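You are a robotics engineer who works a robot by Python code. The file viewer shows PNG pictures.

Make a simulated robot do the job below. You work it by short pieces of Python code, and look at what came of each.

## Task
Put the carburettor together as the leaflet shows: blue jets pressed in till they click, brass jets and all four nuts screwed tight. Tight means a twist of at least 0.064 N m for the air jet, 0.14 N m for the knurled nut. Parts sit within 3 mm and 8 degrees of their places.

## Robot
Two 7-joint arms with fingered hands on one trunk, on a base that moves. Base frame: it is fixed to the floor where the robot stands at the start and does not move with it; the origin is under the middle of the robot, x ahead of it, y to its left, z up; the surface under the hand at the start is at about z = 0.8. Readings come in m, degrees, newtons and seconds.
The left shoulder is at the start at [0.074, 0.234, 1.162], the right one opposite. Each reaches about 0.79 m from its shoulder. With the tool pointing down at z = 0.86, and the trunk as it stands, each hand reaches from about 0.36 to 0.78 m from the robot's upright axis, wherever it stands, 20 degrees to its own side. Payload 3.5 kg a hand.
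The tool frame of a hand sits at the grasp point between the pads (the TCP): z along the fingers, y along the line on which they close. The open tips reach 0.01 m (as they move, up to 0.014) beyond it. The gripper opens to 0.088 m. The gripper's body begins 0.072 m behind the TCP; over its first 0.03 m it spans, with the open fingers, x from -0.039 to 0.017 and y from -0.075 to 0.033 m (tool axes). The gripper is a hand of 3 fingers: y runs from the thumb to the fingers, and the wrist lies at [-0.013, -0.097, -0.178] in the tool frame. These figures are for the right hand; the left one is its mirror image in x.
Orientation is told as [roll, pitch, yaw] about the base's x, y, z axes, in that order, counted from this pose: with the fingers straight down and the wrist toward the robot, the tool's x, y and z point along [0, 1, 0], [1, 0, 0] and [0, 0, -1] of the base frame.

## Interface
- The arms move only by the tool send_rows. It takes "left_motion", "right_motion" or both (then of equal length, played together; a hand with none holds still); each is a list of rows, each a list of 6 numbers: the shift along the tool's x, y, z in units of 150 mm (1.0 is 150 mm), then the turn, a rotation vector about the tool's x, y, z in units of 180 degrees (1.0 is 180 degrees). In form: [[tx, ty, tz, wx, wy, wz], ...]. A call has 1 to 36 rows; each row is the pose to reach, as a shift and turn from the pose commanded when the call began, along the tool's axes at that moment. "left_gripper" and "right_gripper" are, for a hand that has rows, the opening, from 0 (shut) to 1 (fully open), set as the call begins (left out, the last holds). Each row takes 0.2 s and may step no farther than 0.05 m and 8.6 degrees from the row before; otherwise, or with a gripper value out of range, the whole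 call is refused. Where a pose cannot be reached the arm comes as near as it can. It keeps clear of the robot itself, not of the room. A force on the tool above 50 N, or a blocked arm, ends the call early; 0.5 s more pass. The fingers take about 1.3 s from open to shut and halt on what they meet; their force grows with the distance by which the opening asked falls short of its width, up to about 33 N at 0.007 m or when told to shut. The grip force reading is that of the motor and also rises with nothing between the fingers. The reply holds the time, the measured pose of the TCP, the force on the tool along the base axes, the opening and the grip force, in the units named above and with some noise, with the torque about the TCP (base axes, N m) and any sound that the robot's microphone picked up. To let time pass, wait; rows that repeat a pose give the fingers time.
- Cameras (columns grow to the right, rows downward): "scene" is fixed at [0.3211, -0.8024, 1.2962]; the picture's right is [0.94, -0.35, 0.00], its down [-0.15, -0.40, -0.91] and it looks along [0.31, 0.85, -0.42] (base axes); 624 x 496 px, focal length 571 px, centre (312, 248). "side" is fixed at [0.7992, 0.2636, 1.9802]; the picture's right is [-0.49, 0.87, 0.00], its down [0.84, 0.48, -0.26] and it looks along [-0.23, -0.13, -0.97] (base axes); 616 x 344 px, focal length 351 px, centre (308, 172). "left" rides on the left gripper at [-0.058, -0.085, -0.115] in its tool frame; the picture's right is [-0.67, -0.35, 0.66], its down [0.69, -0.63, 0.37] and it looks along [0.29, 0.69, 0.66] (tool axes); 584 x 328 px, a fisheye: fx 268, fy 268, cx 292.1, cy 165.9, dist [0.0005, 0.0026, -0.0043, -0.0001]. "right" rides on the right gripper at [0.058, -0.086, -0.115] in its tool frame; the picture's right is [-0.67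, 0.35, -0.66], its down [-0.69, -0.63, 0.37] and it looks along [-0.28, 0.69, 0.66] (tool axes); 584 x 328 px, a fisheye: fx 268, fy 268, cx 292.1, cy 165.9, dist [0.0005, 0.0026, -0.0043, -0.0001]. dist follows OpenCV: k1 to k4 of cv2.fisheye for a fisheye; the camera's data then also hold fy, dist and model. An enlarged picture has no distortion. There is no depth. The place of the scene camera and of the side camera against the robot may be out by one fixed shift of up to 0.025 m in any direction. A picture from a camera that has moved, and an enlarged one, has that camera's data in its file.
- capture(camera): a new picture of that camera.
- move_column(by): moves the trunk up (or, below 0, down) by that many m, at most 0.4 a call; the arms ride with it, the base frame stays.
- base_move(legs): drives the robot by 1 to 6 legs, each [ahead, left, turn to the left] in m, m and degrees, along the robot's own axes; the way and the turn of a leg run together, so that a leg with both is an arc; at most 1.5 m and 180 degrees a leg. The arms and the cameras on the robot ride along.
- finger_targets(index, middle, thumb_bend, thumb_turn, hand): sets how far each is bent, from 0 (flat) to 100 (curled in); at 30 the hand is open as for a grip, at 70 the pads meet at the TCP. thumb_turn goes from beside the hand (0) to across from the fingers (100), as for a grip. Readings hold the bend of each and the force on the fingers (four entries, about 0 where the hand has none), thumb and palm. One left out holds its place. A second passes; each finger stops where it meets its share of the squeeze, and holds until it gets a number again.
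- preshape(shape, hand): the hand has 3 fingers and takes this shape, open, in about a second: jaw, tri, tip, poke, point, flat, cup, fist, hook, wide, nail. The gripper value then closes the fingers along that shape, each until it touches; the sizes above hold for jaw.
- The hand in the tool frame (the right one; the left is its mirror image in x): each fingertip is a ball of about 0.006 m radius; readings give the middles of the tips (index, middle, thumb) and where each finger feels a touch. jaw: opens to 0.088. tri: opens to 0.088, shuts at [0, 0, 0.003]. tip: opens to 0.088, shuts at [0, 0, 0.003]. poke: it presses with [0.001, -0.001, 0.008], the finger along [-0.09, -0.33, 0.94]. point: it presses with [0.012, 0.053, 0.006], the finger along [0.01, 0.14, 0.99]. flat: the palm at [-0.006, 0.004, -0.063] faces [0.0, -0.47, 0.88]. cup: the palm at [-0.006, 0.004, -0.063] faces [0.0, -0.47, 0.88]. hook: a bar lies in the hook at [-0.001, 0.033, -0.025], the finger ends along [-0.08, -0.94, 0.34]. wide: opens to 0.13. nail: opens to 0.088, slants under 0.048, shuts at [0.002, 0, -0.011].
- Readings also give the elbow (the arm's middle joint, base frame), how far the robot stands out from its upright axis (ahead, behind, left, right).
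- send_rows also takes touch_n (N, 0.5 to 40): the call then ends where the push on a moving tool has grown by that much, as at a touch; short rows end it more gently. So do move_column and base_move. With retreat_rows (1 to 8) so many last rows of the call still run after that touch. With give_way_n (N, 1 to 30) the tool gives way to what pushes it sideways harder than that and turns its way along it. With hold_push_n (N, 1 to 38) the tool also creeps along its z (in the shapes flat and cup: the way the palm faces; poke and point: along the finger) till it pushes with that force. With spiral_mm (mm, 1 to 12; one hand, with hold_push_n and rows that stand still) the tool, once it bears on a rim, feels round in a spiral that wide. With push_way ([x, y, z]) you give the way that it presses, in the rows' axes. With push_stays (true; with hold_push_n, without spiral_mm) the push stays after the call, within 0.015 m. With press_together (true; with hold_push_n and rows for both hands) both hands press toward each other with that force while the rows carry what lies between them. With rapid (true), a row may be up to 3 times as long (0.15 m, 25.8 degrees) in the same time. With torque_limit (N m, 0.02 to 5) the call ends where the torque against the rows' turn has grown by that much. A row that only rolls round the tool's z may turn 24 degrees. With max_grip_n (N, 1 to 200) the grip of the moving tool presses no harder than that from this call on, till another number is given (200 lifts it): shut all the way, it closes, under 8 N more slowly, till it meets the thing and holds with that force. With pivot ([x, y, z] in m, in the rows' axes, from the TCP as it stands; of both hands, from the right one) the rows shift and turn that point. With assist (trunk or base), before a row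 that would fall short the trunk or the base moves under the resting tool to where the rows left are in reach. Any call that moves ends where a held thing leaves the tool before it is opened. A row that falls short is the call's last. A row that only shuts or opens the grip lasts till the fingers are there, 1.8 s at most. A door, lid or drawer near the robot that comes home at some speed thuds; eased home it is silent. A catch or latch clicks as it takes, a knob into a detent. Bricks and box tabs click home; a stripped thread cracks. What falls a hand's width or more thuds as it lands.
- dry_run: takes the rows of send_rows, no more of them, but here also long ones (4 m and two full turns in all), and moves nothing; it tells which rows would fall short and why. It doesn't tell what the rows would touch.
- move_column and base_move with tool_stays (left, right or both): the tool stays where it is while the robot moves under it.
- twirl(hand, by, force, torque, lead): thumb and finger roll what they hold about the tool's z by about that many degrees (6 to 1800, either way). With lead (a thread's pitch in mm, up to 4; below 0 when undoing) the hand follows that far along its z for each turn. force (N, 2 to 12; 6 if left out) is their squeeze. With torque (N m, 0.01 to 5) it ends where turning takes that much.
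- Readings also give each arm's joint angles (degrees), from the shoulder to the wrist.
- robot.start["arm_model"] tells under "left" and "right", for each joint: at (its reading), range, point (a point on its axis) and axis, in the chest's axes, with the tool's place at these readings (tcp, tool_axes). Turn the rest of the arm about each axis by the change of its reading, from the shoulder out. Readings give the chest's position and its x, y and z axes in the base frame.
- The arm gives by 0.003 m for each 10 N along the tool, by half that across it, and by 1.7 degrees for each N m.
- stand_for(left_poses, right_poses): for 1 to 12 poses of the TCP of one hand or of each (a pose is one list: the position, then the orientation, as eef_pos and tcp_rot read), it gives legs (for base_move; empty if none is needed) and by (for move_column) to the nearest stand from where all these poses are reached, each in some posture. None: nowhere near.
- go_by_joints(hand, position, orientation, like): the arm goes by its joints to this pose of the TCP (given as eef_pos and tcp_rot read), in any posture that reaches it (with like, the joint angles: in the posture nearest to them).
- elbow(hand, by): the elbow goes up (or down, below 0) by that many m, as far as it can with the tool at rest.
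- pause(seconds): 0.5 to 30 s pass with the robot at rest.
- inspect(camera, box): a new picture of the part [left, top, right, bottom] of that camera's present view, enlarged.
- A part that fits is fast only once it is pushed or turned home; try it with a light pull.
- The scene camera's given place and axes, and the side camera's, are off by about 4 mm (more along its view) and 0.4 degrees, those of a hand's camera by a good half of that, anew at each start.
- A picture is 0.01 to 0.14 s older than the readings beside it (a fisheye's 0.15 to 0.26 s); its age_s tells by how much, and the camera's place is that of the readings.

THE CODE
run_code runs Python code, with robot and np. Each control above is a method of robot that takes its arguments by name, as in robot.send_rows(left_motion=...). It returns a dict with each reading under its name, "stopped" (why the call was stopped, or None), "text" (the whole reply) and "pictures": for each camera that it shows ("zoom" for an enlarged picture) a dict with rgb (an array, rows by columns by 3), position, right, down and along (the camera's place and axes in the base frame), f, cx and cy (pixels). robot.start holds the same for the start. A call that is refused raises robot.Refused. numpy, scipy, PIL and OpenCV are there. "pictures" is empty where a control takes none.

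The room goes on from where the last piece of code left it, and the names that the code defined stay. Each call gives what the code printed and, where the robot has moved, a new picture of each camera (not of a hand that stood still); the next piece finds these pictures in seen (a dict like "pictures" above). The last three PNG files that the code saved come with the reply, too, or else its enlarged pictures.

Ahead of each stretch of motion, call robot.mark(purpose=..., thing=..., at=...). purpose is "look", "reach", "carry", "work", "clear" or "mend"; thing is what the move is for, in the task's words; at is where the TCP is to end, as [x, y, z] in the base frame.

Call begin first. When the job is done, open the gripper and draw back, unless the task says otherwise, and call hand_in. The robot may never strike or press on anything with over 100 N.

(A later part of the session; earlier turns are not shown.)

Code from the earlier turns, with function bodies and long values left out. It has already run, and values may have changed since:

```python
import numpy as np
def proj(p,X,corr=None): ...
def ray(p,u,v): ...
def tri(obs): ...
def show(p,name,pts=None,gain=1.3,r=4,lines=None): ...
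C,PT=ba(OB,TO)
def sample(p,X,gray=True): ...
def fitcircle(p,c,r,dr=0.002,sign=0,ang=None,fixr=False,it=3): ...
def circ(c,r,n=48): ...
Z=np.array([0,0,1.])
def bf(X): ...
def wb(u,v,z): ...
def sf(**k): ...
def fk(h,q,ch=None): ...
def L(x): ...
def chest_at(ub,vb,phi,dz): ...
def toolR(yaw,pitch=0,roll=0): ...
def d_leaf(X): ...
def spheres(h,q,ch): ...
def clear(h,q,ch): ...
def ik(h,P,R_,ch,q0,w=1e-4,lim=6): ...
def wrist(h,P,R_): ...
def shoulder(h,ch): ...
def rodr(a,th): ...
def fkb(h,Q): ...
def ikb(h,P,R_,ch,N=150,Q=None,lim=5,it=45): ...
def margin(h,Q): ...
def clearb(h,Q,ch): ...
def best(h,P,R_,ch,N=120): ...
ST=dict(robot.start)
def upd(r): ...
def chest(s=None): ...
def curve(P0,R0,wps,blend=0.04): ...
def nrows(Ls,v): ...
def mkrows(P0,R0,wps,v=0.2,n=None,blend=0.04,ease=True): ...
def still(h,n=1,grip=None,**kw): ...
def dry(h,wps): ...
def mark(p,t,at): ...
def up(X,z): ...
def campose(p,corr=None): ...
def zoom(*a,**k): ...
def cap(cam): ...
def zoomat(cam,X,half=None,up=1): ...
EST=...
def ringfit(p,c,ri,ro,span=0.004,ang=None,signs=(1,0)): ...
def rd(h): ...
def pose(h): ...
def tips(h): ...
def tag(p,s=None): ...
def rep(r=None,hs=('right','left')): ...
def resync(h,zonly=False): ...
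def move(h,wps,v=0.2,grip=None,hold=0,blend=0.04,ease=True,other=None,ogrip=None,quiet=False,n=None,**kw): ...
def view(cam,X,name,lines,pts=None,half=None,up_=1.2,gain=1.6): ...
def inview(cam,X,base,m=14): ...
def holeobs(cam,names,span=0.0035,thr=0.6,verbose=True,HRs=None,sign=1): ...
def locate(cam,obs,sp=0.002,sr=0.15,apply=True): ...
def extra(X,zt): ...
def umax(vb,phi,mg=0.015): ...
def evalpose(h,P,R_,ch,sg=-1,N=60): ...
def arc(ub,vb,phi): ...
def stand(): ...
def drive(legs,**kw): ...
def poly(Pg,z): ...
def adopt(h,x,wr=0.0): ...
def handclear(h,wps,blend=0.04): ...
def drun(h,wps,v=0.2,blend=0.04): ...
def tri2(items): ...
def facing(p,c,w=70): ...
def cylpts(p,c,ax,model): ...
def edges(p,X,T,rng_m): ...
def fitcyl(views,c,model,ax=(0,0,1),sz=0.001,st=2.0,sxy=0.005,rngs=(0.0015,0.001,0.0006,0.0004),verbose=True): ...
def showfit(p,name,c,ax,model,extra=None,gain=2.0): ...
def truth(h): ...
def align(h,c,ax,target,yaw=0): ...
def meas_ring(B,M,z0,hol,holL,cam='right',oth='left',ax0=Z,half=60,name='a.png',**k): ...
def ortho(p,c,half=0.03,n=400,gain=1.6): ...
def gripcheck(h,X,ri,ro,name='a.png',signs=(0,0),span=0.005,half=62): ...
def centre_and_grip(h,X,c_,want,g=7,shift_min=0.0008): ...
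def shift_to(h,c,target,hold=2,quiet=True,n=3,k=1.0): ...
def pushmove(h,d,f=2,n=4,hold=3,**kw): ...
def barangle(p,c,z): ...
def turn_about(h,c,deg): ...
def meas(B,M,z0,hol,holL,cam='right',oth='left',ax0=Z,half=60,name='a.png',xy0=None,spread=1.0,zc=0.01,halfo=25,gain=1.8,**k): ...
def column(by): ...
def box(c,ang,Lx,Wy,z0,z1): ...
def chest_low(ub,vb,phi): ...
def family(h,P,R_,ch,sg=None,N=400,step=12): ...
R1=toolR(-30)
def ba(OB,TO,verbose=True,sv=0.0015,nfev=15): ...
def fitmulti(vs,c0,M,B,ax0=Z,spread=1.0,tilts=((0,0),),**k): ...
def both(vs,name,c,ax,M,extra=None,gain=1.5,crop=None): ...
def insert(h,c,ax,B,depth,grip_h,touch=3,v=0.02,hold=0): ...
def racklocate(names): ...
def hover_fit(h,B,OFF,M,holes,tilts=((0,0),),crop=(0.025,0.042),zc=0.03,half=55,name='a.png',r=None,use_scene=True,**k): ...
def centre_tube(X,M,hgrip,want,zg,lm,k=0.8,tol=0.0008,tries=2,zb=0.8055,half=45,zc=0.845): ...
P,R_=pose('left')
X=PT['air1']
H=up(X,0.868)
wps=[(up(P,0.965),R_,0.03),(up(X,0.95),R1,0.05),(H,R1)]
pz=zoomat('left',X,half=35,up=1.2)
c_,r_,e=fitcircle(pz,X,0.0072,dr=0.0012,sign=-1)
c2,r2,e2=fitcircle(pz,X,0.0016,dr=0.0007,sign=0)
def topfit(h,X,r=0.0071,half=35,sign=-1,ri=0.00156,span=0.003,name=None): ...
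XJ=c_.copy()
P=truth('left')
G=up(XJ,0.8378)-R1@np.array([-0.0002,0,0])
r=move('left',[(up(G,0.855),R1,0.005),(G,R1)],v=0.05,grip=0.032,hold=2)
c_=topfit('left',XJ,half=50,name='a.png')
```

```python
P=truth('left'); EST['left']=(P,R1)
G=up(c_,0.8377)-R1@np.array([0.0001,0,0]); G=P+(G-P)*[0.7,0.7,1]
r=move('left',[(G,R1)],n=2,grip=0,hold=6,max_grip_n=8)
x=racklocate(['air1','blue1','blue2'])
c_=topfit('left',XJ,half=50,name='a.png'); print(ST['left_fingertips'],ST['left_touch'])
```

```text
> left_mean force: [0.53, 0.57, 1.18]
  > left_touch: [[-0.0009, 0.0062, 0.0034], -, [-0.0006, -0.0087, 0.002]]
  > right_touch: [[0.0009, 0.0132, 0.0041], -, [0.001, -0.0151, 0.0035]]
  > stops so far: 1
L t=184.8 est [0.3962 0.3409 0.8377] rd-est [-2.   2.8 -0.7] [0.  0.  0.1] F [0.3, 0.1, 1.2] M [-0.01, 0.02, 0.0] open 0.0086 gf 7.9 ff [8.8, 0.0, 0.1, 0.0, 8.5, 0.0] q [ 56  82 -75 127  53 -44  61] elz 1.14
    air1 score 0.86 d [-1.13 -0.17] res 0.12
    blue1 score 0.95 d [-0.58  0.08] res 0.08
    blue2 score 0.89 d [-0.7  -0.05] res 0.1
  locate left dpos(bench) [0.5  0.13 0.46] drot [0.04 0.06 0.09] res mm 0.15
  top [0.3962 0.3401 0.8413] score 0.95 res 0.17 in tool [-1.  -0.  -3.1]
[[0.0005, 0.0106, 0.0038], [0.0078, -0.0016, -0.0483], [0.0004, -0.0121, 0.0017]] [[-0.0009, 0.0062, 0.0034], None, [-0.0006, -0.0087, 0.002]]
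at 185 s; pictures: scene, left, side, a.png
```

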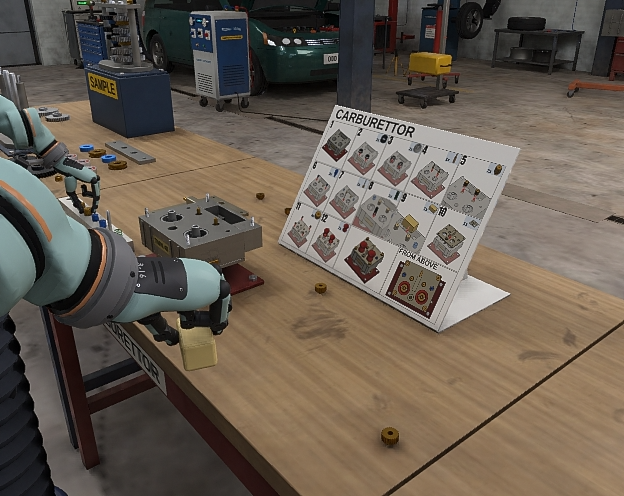

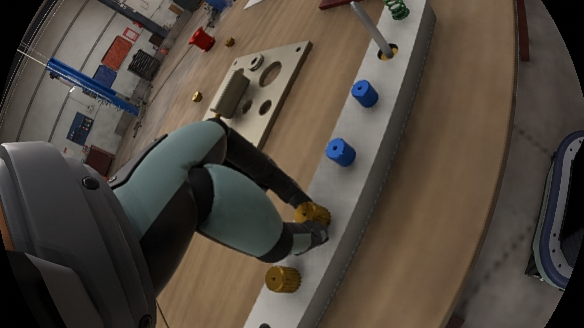

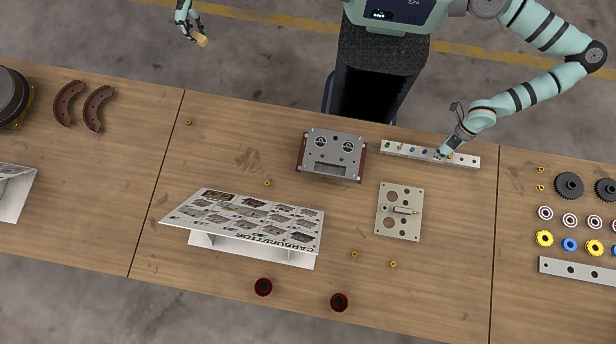

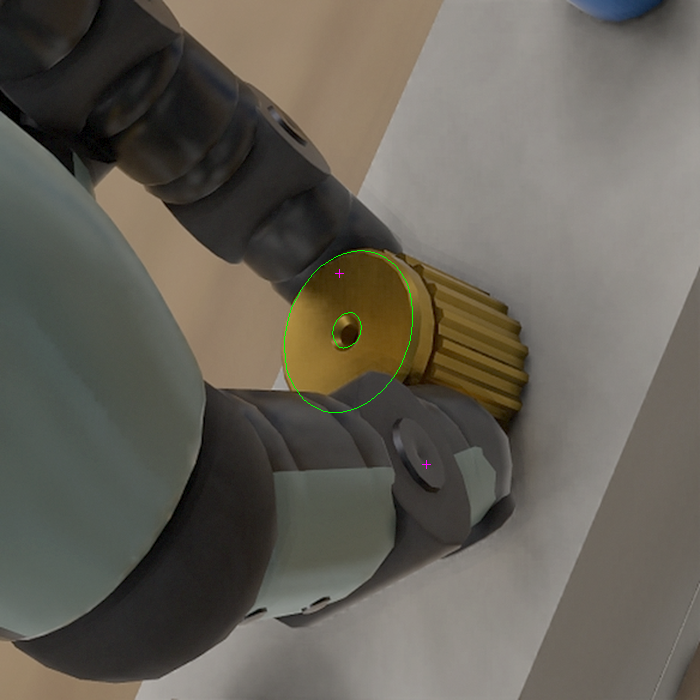

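```python
P=truth('left'); EST['left']=(P,R1); JOFF=(c_-P)@R1; print(JOFF)
B=PT['airR']; Hh=up(B,0.955)-R1@(JOFF*[1,1,0])
mark('carry','brass air jet',up(Hh,0.925))
r=move('left',[(up(P,0.868),R1)],v=0.04,quiet=True)
print(ST['left_opening'],ST['left_finger forces'],r['stopped'])
if ST['left_opening']>0.005 and not r['stopped']:
    wps=[(up(P,0.96),R1,0.05),(up(Hh,0.985),R1,0.025),(Hh,R1)]
    r=move('left',wps,v=0.2,hold=2)
    vs=[zoomat('left',B+[0,0,0.03],half=55,up=1.3),zoomat('scene',B+[0,0,0.03],up=1.3)]
    show(vs[0],'a.png',gain=1.5); show(vs[1],'b.png',gain=1.5)
```

```text
[-0.001  -0.     -0.0031]
0.0085 [8.4, 0.0, 0.0, 0.0, 8.4, 0.0] None
  > left_mean force: [0.01, 0.04, -0.4]
  > left_touch: [[-0.0017, 0.0065, 0.0026], -, [0.0003, -0.0075, 0.0021]]
  > right_touch: [[0.0001, 0.0133, 0.003], -, [-0.0005, -0.0142, 0.0026]]
  > stops so far: 1
L t=190.6 est [ 0.4967 -0.0398  0.955 ] rd-est [-0.1  1.8 -2.9] [0.  0.1 0.1] F [-0.5, -0.7, -1.1] M [-0.02, -0.01, 0.02] open 0.0084 gf 8.1 ff [7.6, 0.0, 0.0, 0.0, 7.6, 0.0] q [ 96  17 -76  80  79 -77  81] elz 1.15
at 191 s; pictures: scene, left, side, a.png, b.png
```

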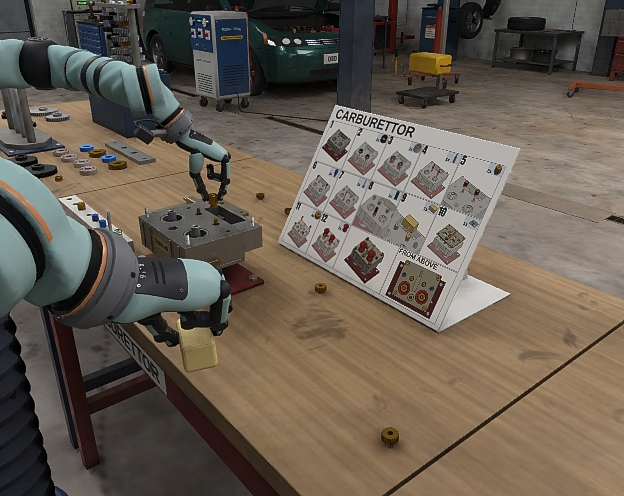

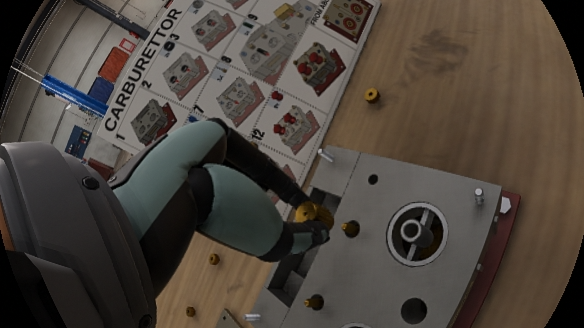

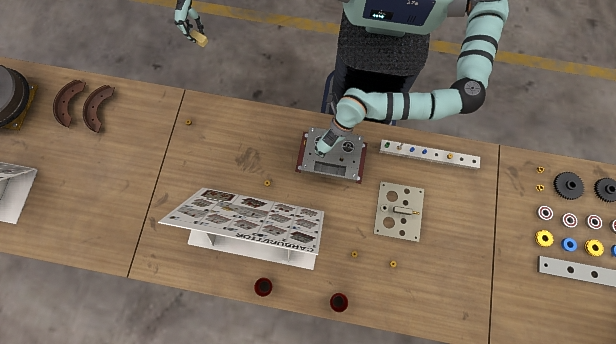

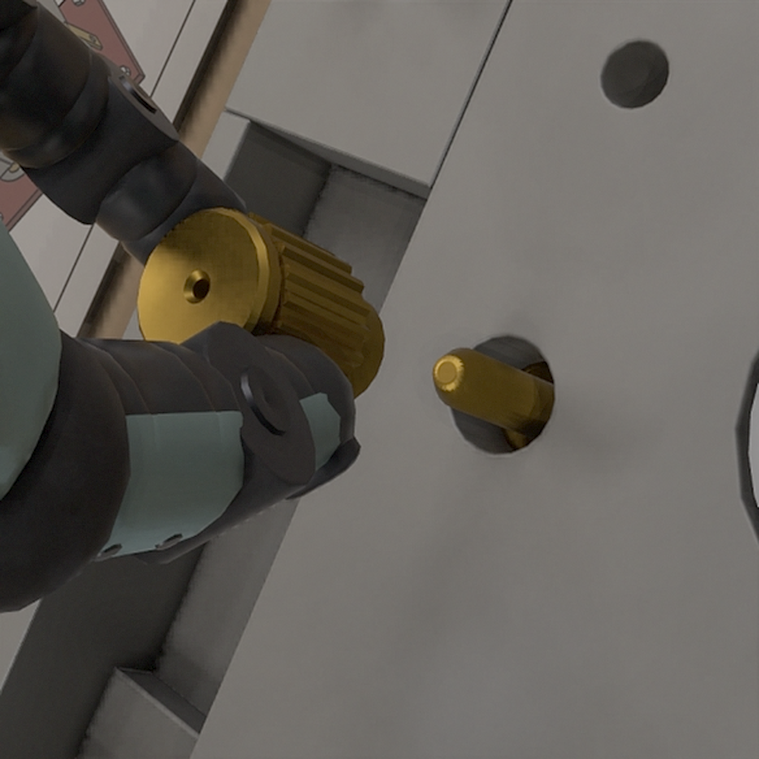

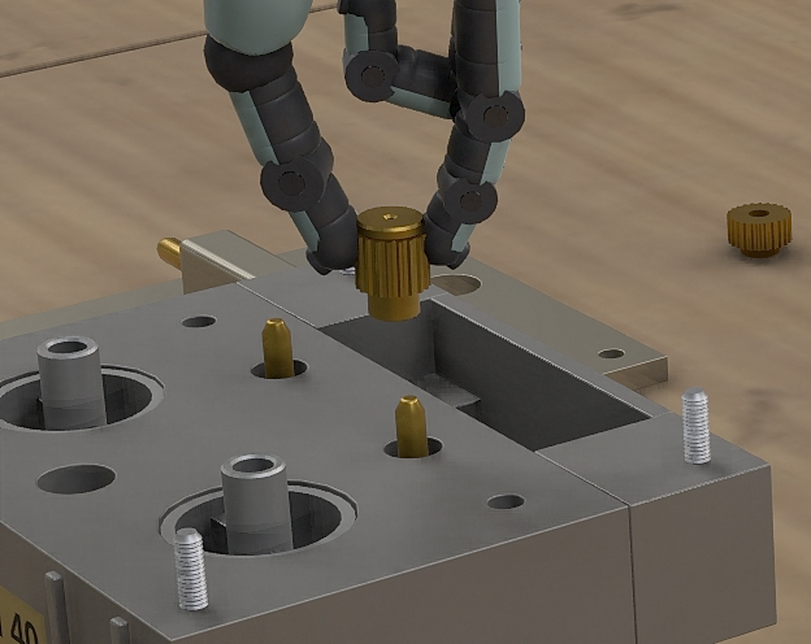

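```python
o=holeobs('left',['blueR','pump','airR','boreR'],span=0.005); x=locate('left',o,sr=0.08)
T,e=tri([(vs[0],198,287),(vs[1],390,217)]); print('top',bf(T-B)*1000,e)
S,e=tri([(vs[0],448,372),(vs[1],410,399)]); print('stem',bf(S-B)*1000,e)
# heights on the scene picture
for name,(u,v) in dict(stubbot_l=(369,312),stubbot_r=(420,311),knurlbot_l=(359,284),knurlbot_r=(430,282),cap_l=(357,221),cap_r=(423,219)).items():
    t,d=ray(vs[1],u,v); n=(T-t)*[1,1,0]; n/=np.linalg.norm(n); k=((T-t)@n)/(d@n); Xp=t+d*k; side=np.cross(n,Z)
    print(name,round((Xp-T)@side*1000,1),round((Xp[2]-T[2])*1000,1))
```

```text
blueR score 1.0 d [ 0.94 -1.9 ] res 0.07
    pump score 1.0 d [ 0.59 -1.12] res 0.08
    airR score 0.89 d [ 0.89 -1.53] res 0.12
    boreR score 0.88 d [ 0.55 -1.73] res 0.23
  locate left dpos(bench) [-0.2   1.62 -1.34] drot [-0.04  0.   -0.07] res mm 0.17
top [-0.6287  1.503  54.8899] [np.float64(0.15), np.float64(0.15)]
stem [ 0.0047 -0.0275 11.6847] [np.float64(0.02), np.float64(0.02)]
stubbot_l -6.3 -22.2
stubbot_r 4.9 -22.7
knurlbot_l -8.0 -15.4
knurlbot_r 7.6 -15.9
cap_l -7.4 -0.6
cap_r 7.1 -1.0
at 191 s; pictures: 987_zoom.png, 989_zoom.png, 991_zoom.png
```

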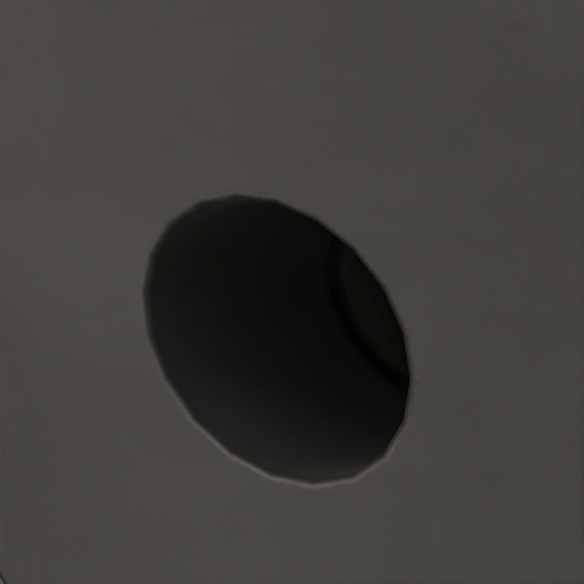

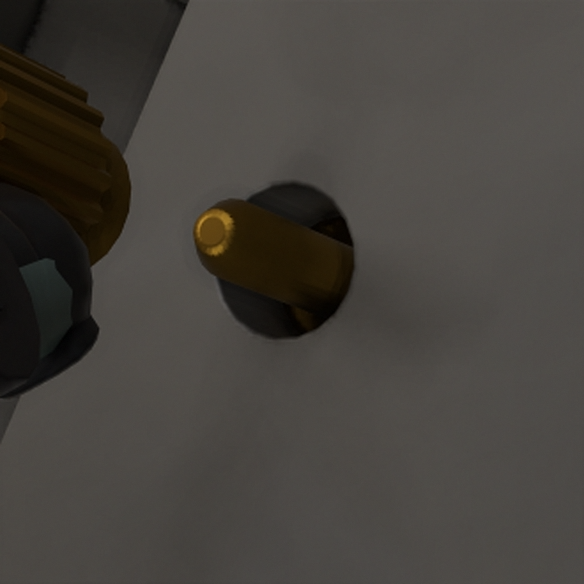

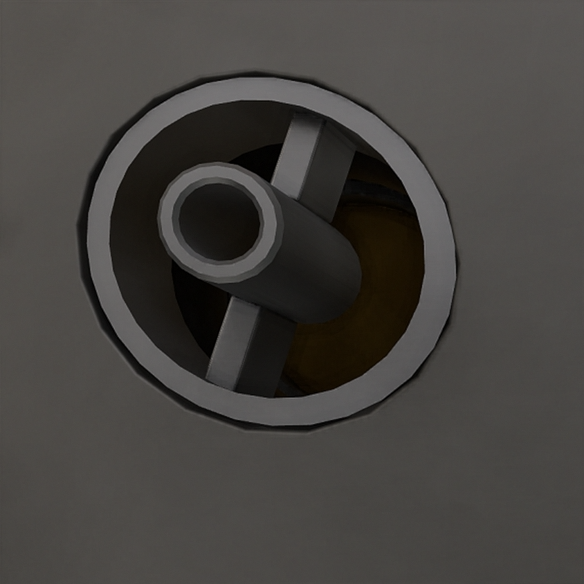

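```python
JET=[('c',0.0071,0.0225,0),('c',0.00156,0.0225,0),('s',0.0056,0.0005,0.0045),('c',0.0056,0.0,1,70),('s',0.008,0.008,0.018)]
c,ax=fitmulti(vs,T-0.0225*Z,JET,B,tilts=((0,0),(3,0),(0,3),(-3,0),(0,-3)))
both(vs,'a.png',c,ax,JET,[circ(B,0.00662)],crop=(0.01,0.02))
```

```text
   score 290 part-hole mm [-0.7   2.04 32.23] tilt [ 1.3 -1.4]
   score 288 part-hole mm [-0.77  2.08 32.3 ] tilt [ 0.9 -1.4]
   score 287 part-hole mm [-0.73  2.08 32.3 ] tilt [ 0.6 -1.4]
at 191 s; pictures: a.png
```

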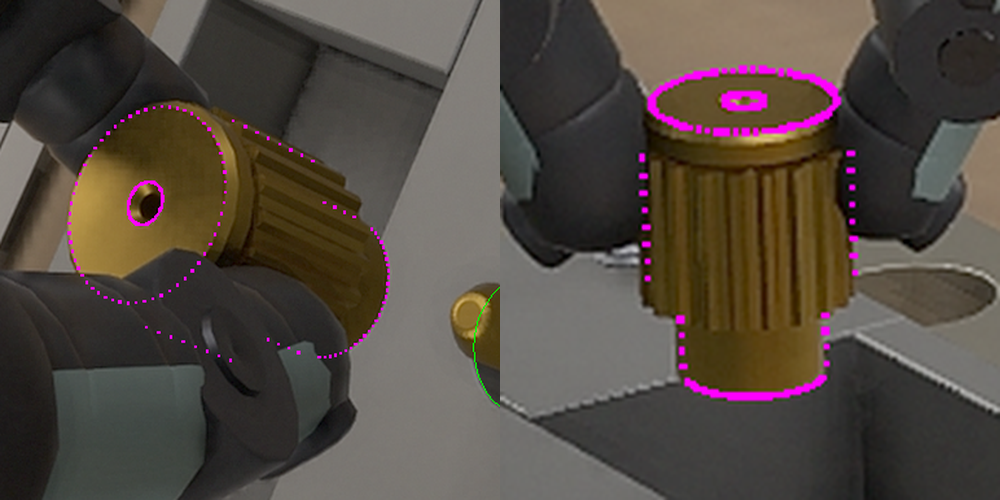

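```python
r=shift_to('left',c,B+[0,0,0.0142],n=4)
JB=JOFF+[0,0,0.0225]
c,ax,vs=hover_fit('left',B,JB,JET,['blueR','pump','boreR'],crop=(0.004,0.024),zc=0.02,half=45,r=0.00662)
```

```text
holes ['blueR', 'boreR']
  locate left dpos(bench) [-0.44  0.36 -0.89] drot [ 0.    0.   -0.01] res mm 0.01
   score 291 part-hole mm [-0.39  0.26 13.31] tilt [ 1.3 -1.2]
   score 290 part-hole mm [-0.44  0.37 13.32] tilt [ 1.4 -1.4]
   score 288 part-hole mm [-0.42  0.32 13.32] tilt [ 1.3 -1.3]
at 192 s; pictures: scene, left, side, a.png
```

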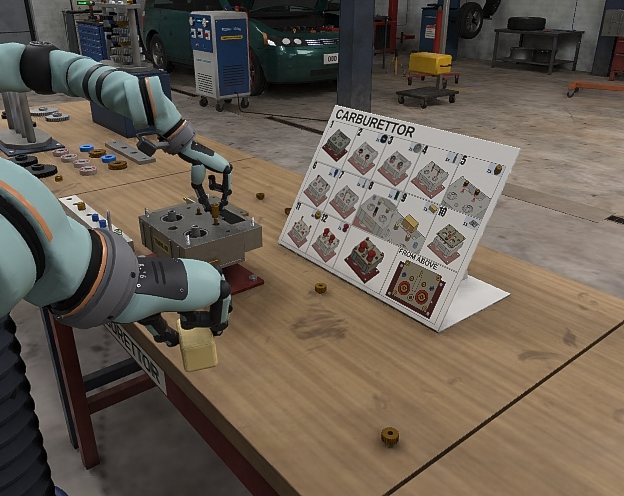

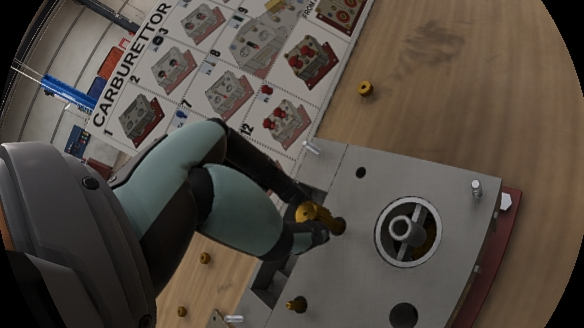

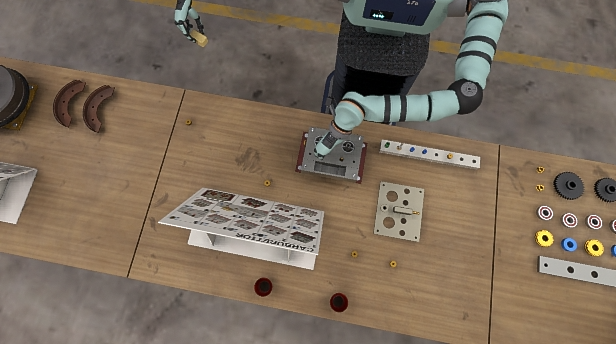

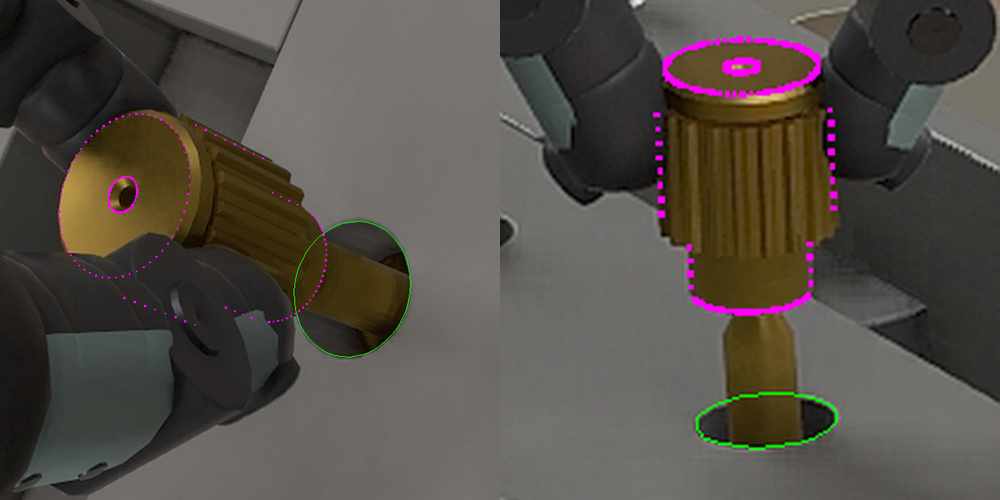

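```python
P=truth('left'); EST['left']=(P,R1); d=(B-c)*[0.7,0.7,0]
r=move('left',[(P+d+[0,0,-0.003],R1,0.001),(P+d+[0,0,-0.0195],R1)],v=0.012,touch_n=2.5)
print(r['stopped'],bf(ST['left_contact_force']))
p=view('scene',B+[0,0,0.012],'a.png',[circ(B,0.00662)])
bt=pose('left')[0]+R1@JB
c,ax=fitmulti([p],bt,JET,B,st=1.5,sz=0.003,sxy=0.0005); both([p],'b.png',c,ax,JET,[circ(B,0.00662)],crop=(0.01,0.024))
```

```text
STOPPED: stopped in row 11 (left hand): the force on the tool changed by as much as was asked; the commanded pose now lies on the row's line, as far along as the tool got
  > left_touch: [[-0.0005, 0.0066, 0.0039], -, [0.0002, -0.0086, 0.0022]]
  > right_touch: [[-0.0001, 0.0137, 0.0032], -, [0.0001, -0.0156, 0.0031]]
  > stops so far: 1
  > stopped in row 11 (left hand): the force on the tool changed by as much as was asked; the commanded pose now lies on the row's line, as far along as the tool got
L t=194.5 est [ 0.497  -0.0401  0.9174] rd-est [0.8 1.5 0. ] [0.  0.  0.1] F [2.4, 0.0, 0.6] M [-0.01, -0.05, 0.02] open 0.0083 gf 7.4 ff [9.2, 0.1, 0.0, 0.0, 7.2, 0.0] q [ 94  15 -79  79  74 -73  81] elz 1.13
stopped in row 11 (left hand): the force on the tool changed by as much as was asked; the commanded pose now lies on the row's line, as far along as the tool got [ 2.2689 -0.7824  0.6   ]
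   score 85 part-hole mm [ 0.89 -0.04 -2.92] tilt [-1.3 -1.3]
   score 82 part-hole mm [ 0.58  0.54 -2.92] tilt [-1.2 -2. ]
   score 77 part-hole mm [ 0.27 -0.31 -2.98] tilt [-0.5 -0.7]
at 194 s; pictures: scene, left, side, a.png, b.png
```

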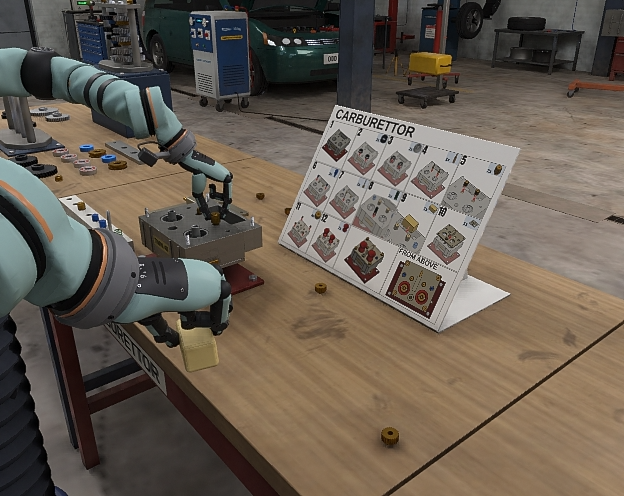

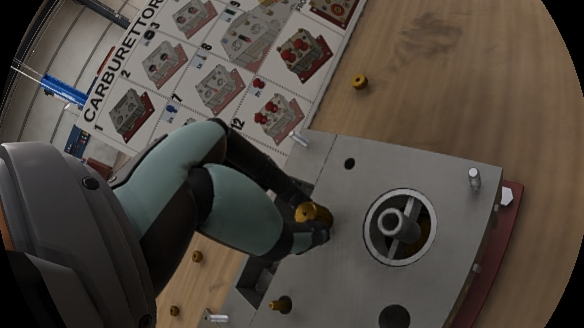

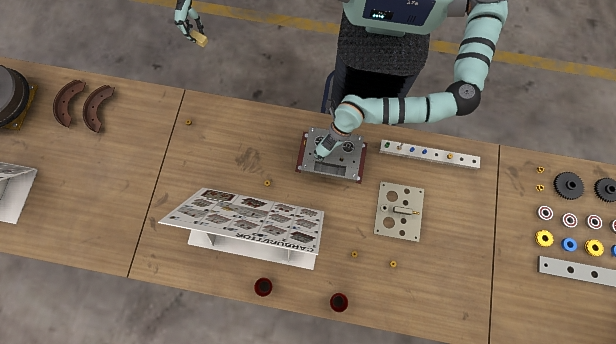

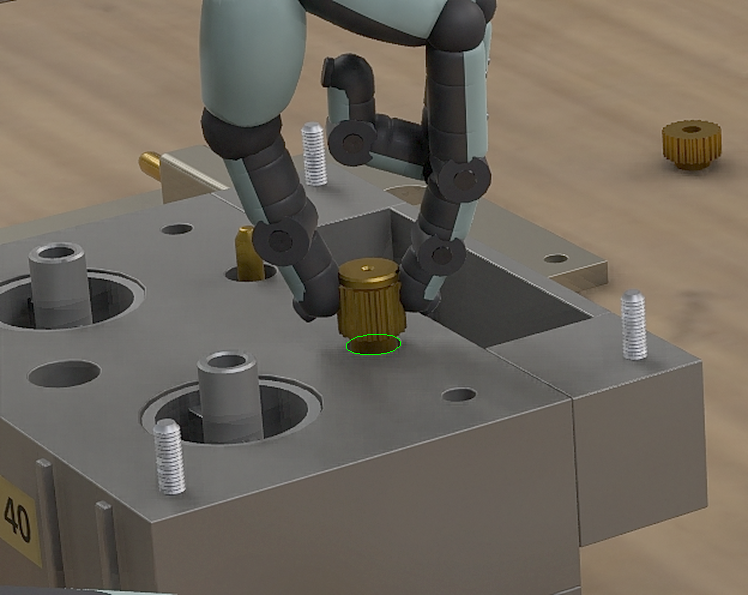

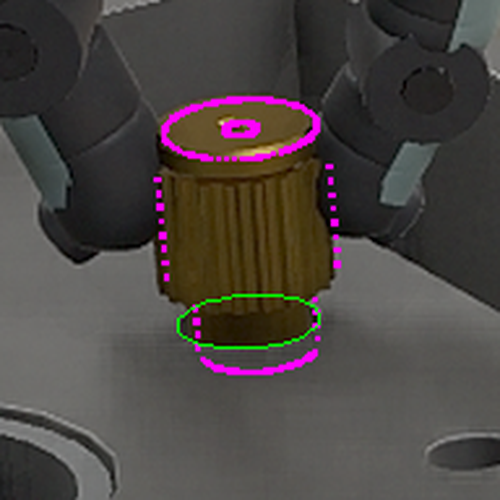

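```python
mark('work','brass air jet',pose('left')[0]+[0,0,-0.004])
z0=ST['left_eef_pos'][2]
r=upd(robot.twirl(hand='left',by=360,force=7,torque=0.085,lead=2.0)); rep(r,('left',)); print(r['text'][:700])
p=view('scene',B+[0,0,0.012],'a.png',[circ(B,0.00662)])
def jetz(p,B,h0=0.0195,r=0.0071):
    out=[]
    for hh in np.arange(h0-0.005,h0+0.0021,0.0001):
        X=circ(B+[0,0,hh],r,72)[:-1]; Xo=circ(B+[0,0,hh],r+0.0003,72)[:-1]; Xi=circ(B+[0,0,hh],r-0.0003,72)[:-1]
        out.append((np.abs(sample(p,Xo)-sample(p,Xi)).mean(),hh))
    return sorted(out)[::-1][:3]
print(jetz(p,B))
```

```text
> right_touch: [[0.0, 0.0127, 0.003], -, [0.0008, -0.0151, 0.003]]
  > stops so far: 1
  > fingers rolled: 361.0
  > strokes: 12
L t=218.9 est [ 0.497  -0.0401  0.9174] rd-est [ 0.2  1.2 -2.1] [0.  0.1 0.1] F [0.1, 0.4, 0.2] M [0.03, -0.03, 0.01] open 0.0169 gf 0.2 ff [0.0, 0.0, 0.1, 0.1, 0.0, 0.1] q [ 94  15 -79  78  74 -73  81] elz 1.13
time: 218.9
left_eef_pos: [0.4827, 0.1254, 0.9153]
left_tcp_rot: [0.0, 0.1, -10.9]
left_contact_force: [0.1, 0.4, 0.2]
left_moment: [0.03, -0.03, 0.01]
left_opening: 0.0169
left_gripper_force: 0.2
left_shape: tip
left_bend: [61.0, 95.0, 61.0, 100.0]
left_finger forces: [0.0, 0.0, 0.1, 0.1, 0.0, 0.1]
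left_fingertips: [[-0.0009, 0.0146, 0.0041], [0.0073, -0.0021, -0.0425], [0.0002, -0.0171, 0.003]]
left_joint angles: [93.5, 15.3, -79.3, 78.5, 74.3, -72.6, 81.2]
left_elbow: [0.2284, 0.3942, 1.1328]
right_eef_pos: [0.3683, -0.3934, 1.0198]
right_tcp_rot: [27.3, -6.6, -5.0]
right_contact_force: [0.1, -0.4, -0.9]
right_moment: [0.04, -0.01, 0.0]
right_opening: 0.0219
right_gripper_force: 7.0
right
[(np.float64(19.16580991984734), np.float64(0.018899999999999972)), (np.float64(18.65092539256584), np.float64(0.018799999999999973)), (np.float64(15.648874493623648), np.float64(0.018999999999999972))]
at 219 s; pictures: scene, left, side, a.png
```

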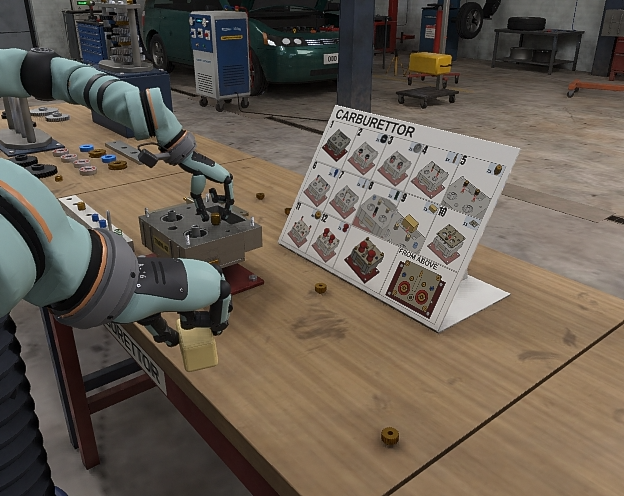

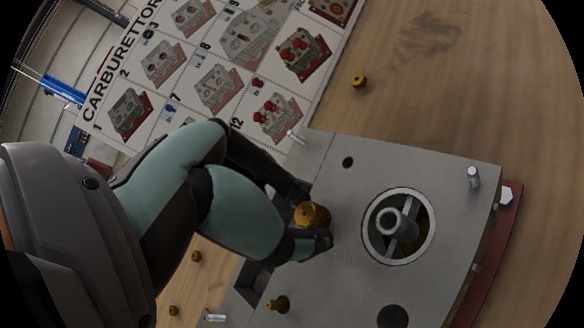

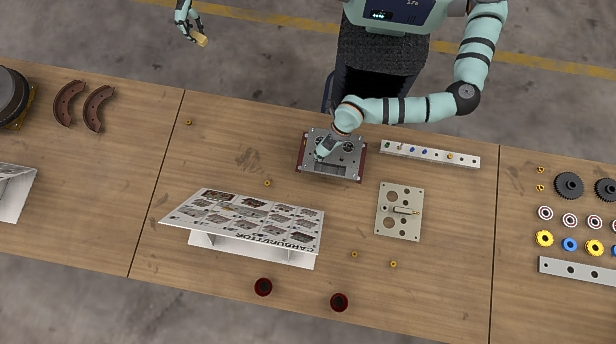

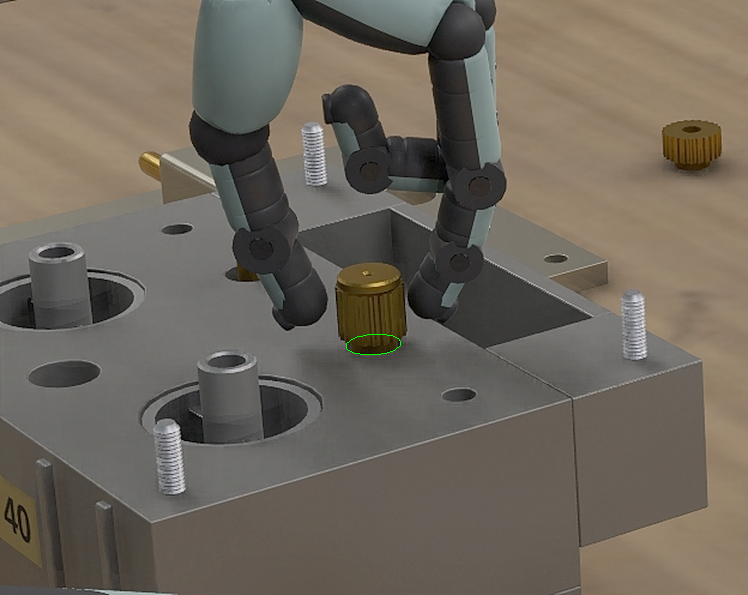

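```python
def jetfit(B,h0,holes,h='left',M=None,Lh=0.0225,name='a.png'):
    M=M or [('c',0.0071,Lh,0),('c',0.00156,Lh,0)]
    o=holeobs(h,holes,span=0.005,verbose=False); print(list(o)); x=locate(h,o,sr=0.08)
    vs=[zoomat(h,B+[0,0,h0],half=32,up=1.2),zoomat('scene',B+[0,0,h0],half=30,up=1.3)]
    best_=None
    for dz in (-0.001,0,0.001):
        c,ax=fitcyl(vs,B+[0,0,h0-Lh+dz],M,sz=0.003,st=0.5,sxy=0.0003,verbose=False); sc=0
        for p in vs:
            X,T=cylpts(p,c,ax,M); E,n,w,s=edges(p,X,T,0.0004); sc+=(w*(np.abs(((E-proj(p,X))*n).sum(1)/s)<0.00015)).sum()
        if best_ is None or sc>best_[0]: best_=(sc,c,ax)
    sc,c,ax=best_; T=c+ax*Lh; P=truth(h); R_=pose(h)[1]
    print('  score',round(sc),'top-hole',(bf(T-B)*1000).round(2),'top in tool',((T-P)@R_*1000).round(1))
    both(vs,name,c,ax,M,None,crop=(Lh-0.008,0.018)); return T
EST['left']=(pose('left')[0]+[0,0,-0.002],R1)
T=jetfit(B,0.0185,['blueR','pump','boreR'])
```

```text
['blueR', 'boreR']
  locate left dpos(bench) [-0.54  0.36  1.53] drot [-0.01 -0.   -0.04] res mm 0.06
  score 220 top-hole [ 0.14  0.15 18.71] top in tool [-0.8  0.3 -3.3]
at 219 s; pictures: a.png
```

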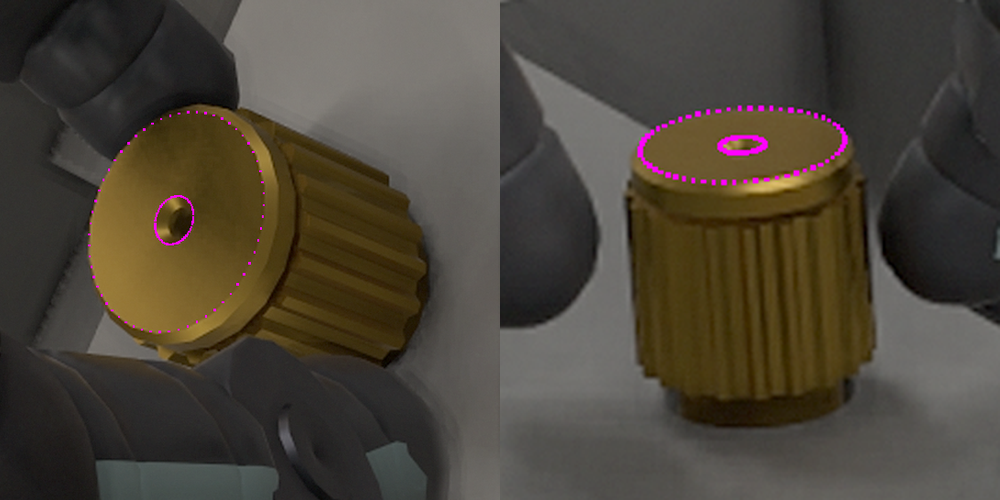

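```python
EST['left']=(truth('left'),R1); z0=ST['left_eef_pos'][2]
r=upd(robot.twirl(hand='left',by=900,force=7,torque=0.085,lead=1.1)); rep(r,('left',)); print(r['stopped'],[ (k,r[k]) for k in r if k not in ('text','pictures') and not k.startswith(('left','right','chest','arm'))])
EST['left']=(pose('left')[0]+[0,0,ST['left_eef_pos'][2]-z0],R1)
T=jetfit(B,0.0165,['blueR','pump','boreR'])
```

```text
STOPPED: it turns too hard, or the strokes slip, at about 0.01 N m
  > right_touch: [[-0.0001, 0.0123, 0.0035], -, [-0.0006, -0.0159, 0.0025]]
  > stops so far: 1
  > fingers rolled: 889.0
  > strokes: 26
  > stopped: it turns too hard, or the strokes slip, at about 0.01 N m
L t=304.4 est [ 0.4965 -0.0397  0.9169] rd-est [14.3 10.1 -6.1] [ 0.8 -0.2 20.5] F [-0.5, -0.1, 0.4] M [0.03, 0.0, 0.01] open 0.0305 gf 0.1 ff [0.1, 0.1, 0.1, 0.1, 0.0, 0.0] q [ 94  11 -79  74  74 -88 104] elz 1.13
it turns too hard, or the strokes slip, at about 0.01 N m [('stopped', 'it turns too hard, or the strokes slip, at about 0.01 N m'), ('time', 304.4), ('trunk travel left (down, up)', [-0.227, 0.228]), ('robot x, y, heading', [-0.056, 0.0874, 20.3]), ('stands out', [0.573, 0.233, 0.304, 0.687]), ('stops so far', 1), ('fingers rolled', 889.0), ('strokes', 26)]
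[]
Traceback (most recent call last):
  File "code127", line 4, in <module>
    T=jetfit(B,0.0165,['blueR','pump','boreR'])
  File "code126", line 4, in jetfit
    o=holeobs(h,holes,span=0.005,verbose=False); print(list(o)); x=locate(h,o,sr=0.08)
                                                                   ~~~~~~^^^^^^^^^^^^^
  File "code36", line 19, in locate
    view=next(iter(obs.values()))[0]['view']; C=dict(CORR)
         ~~~~^^^^^^^^^^^^^^^^^^^^
StopIteration
at 304 s; pictures: scene, left, side, 1023_zoom.png, 1025_zoom.png
```

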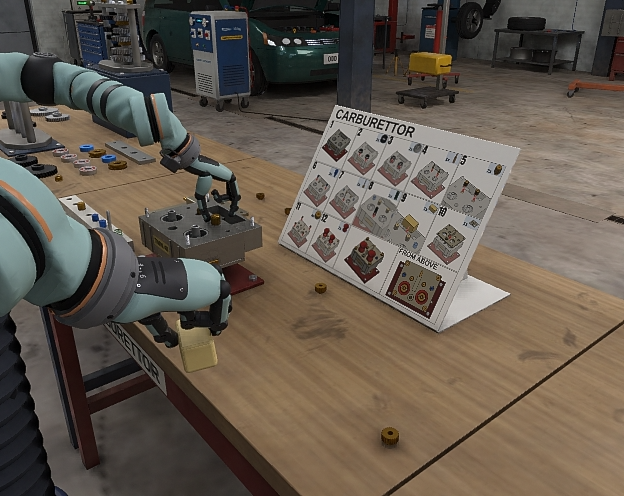

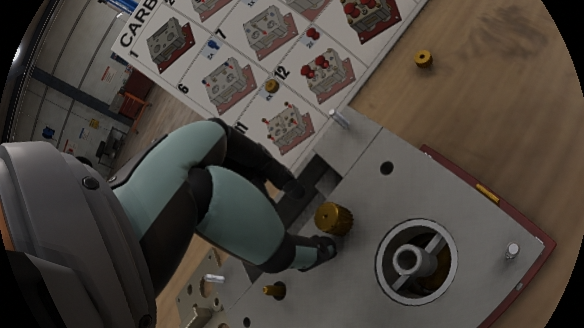

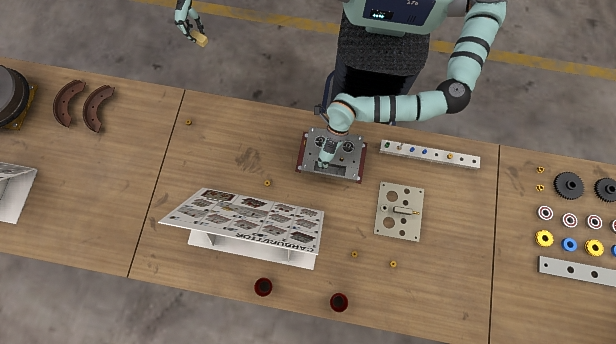

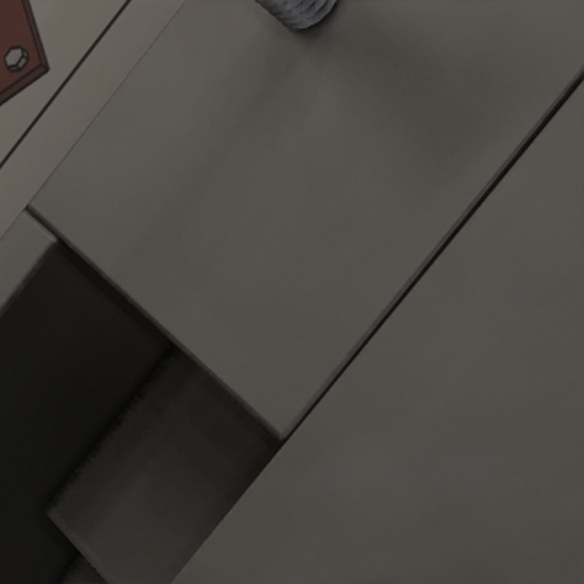

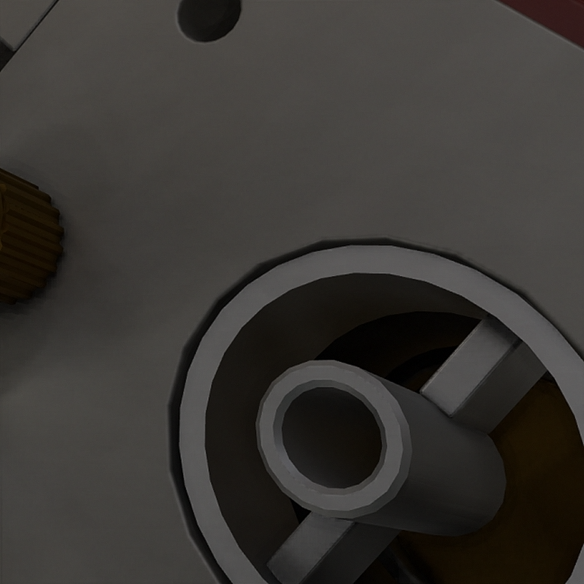

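```python
print(r['text'])
resync('left'); print(bf(pose('left')[0]), ST['left_fingertips'])
T=jetfit(B,0.0165,['blueR','pump','boreR'])
view('scene',B+[0,0,0.012],'b.png',[])
```

```text
time: 304.4
left_eef_pos: [0.4925, 0.1385, 0.9108]
left_tcp_rot: [0.8, -0.2, 9.5]
left_contact_force: [-0.5, -0.1, 0.4]
left_moment: [0.03, 0.0, 0.01]
left_opening: 0.0305
left_gripper_force: 0.1
left_shape: tip
left_bend: [55.0, 93.0, 56.0, 100.0]
left_finger forces: [0.1, 0.1, 0.1, 0.1, 0.0, 0.0]
left_fingertips: [[0.0001, 0.0216, 0.0038], [0.0078, -0.0027, -0.0393], [0.0007, -0.0227, 0.0029]]
left_joint angles: [93.6, 10.8, -78.8, 73.9, 74.0, -87.6, 104.1]
left_elbow: [0.2326, 0.3678, 1.127]
right_eef_pos: [0.3684, -0.3932, 1.0199]
right_tcp_rot: [27.3, -6.6, -5.0]
right_contact_force: [-0.2, 0.1, 0.2]
right_moment: [-0.01, -0.04, -0.01]
right_opening: 0.0194
right_gripper_force: 7.3
right_shape: tip
right_bend: [61.0, 100.0, 59.0, 100.0]
right_finger forces: [6.7, 0.1, 0.0, 0.0, 6.9, 0.0]
right_fingertips: [[-0.0004, 0.0149, 0.002], [-0.0068, -0.0019, -0.0483], [-0.0006, -0.0203, 0.0028]]
right_touch: [[-0.0001, 0.0123, 0.0035], -, [-0.0006, -0.0159, 0.0025]]
right_joint angles: [-45.9, 51.6, 70.1, 107.7, -98.1, 78.2, 160.9]
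right_elbow: [-0.0177, -0.403, 1.073]
trunk travel left (down, up): [-0.227, 0.228]
robot x, y, heading: [-0.056, 0.0874, 20.3]
stands out: [0.573, 0.233, 0.304, 0.687]
chest position: [-0.0406, 0.0879, 1.1501]
chest axes: [[0.9295, 0.3415, -0.1394], [-0.3446, 0.9388, 0.0022], [0.1316, 0.046, 0.9902]]
stops so far: 1
fingers rolled: 889.0
strokes: 26
stopped: it turns too hard, or the strokes slip, at about 0.01 N m
[ 0.5107 -0.0296  0.9108] [[0.0001, 0.0216, 0.0038], [0.0078, -0.0027, -0.0393], [0.0007, -0.0227, 0.0029]]
['blueR', 'boreR']
  locate left dpos(bench) [-0.17 -0.67  1.99] drot [-0.02 -0.01 -0.08] res mm 0.12
  score 211 top-hole [ 0.09 -0.   16.64] top in tool [-12.5 -12.4  -5.6]
at 304 s; pictures: a.png, b.png
```

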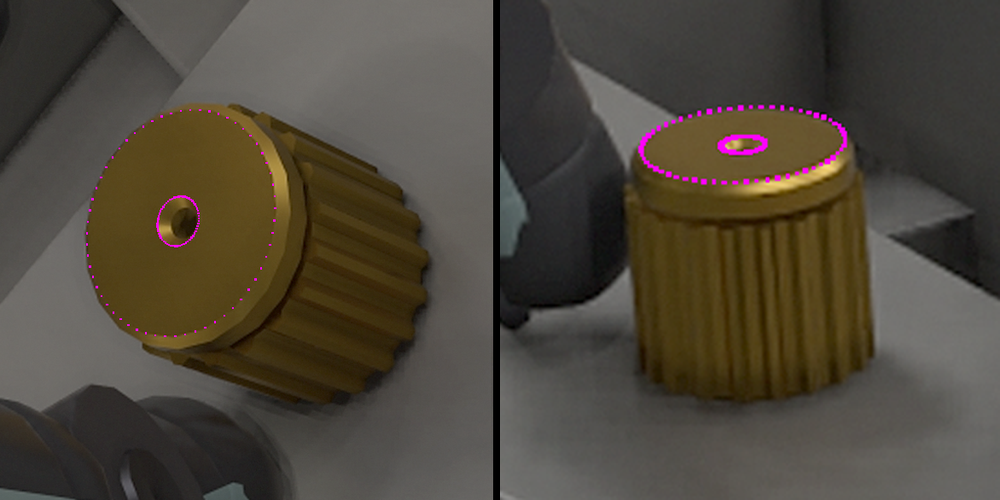

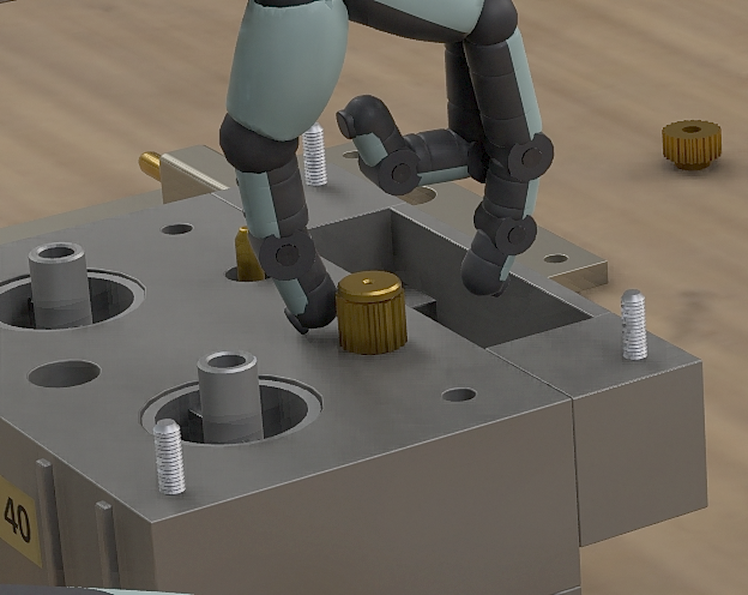

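```python
Ms=[]
for i in range(8):
    r=robot.capture(camera='side'); Ms.append((r.get('time'),r.get('left_moment'),r.get('left_contact_force')))
print(Ms)
pz=zoomat('scene',B+[0,0,0.004],half=22,up=1.5)
show(pz,'a.png',gain=1.5,lines=[circ(B,0.0082)[20:45]])
pz=zoomat('right',PT['airR'],half=30,up=1.2) if inview('right',PT['airR'],cap('right')) else cap('right'); show(pz,'b.png',gain=1.5)
print(robot.dry_run(left_motion=[[0,0,0,0,0,0.5]])['text'])
```

```text
[(None, None, None), (None, None, None), (None, None, None), (None, None, None), (None, None, None), (None, None, None), (None, None, None), (None, None, None)]
every row is in reach
left fingertips at the last pose, as now bent (base frame): [[0.496, 0.117, 0.906], [0.5, 0.143, 0.951], [0.488, 0.162, 0.908]]
at 304 s; pictures: scene, side, a.png, b.png
```

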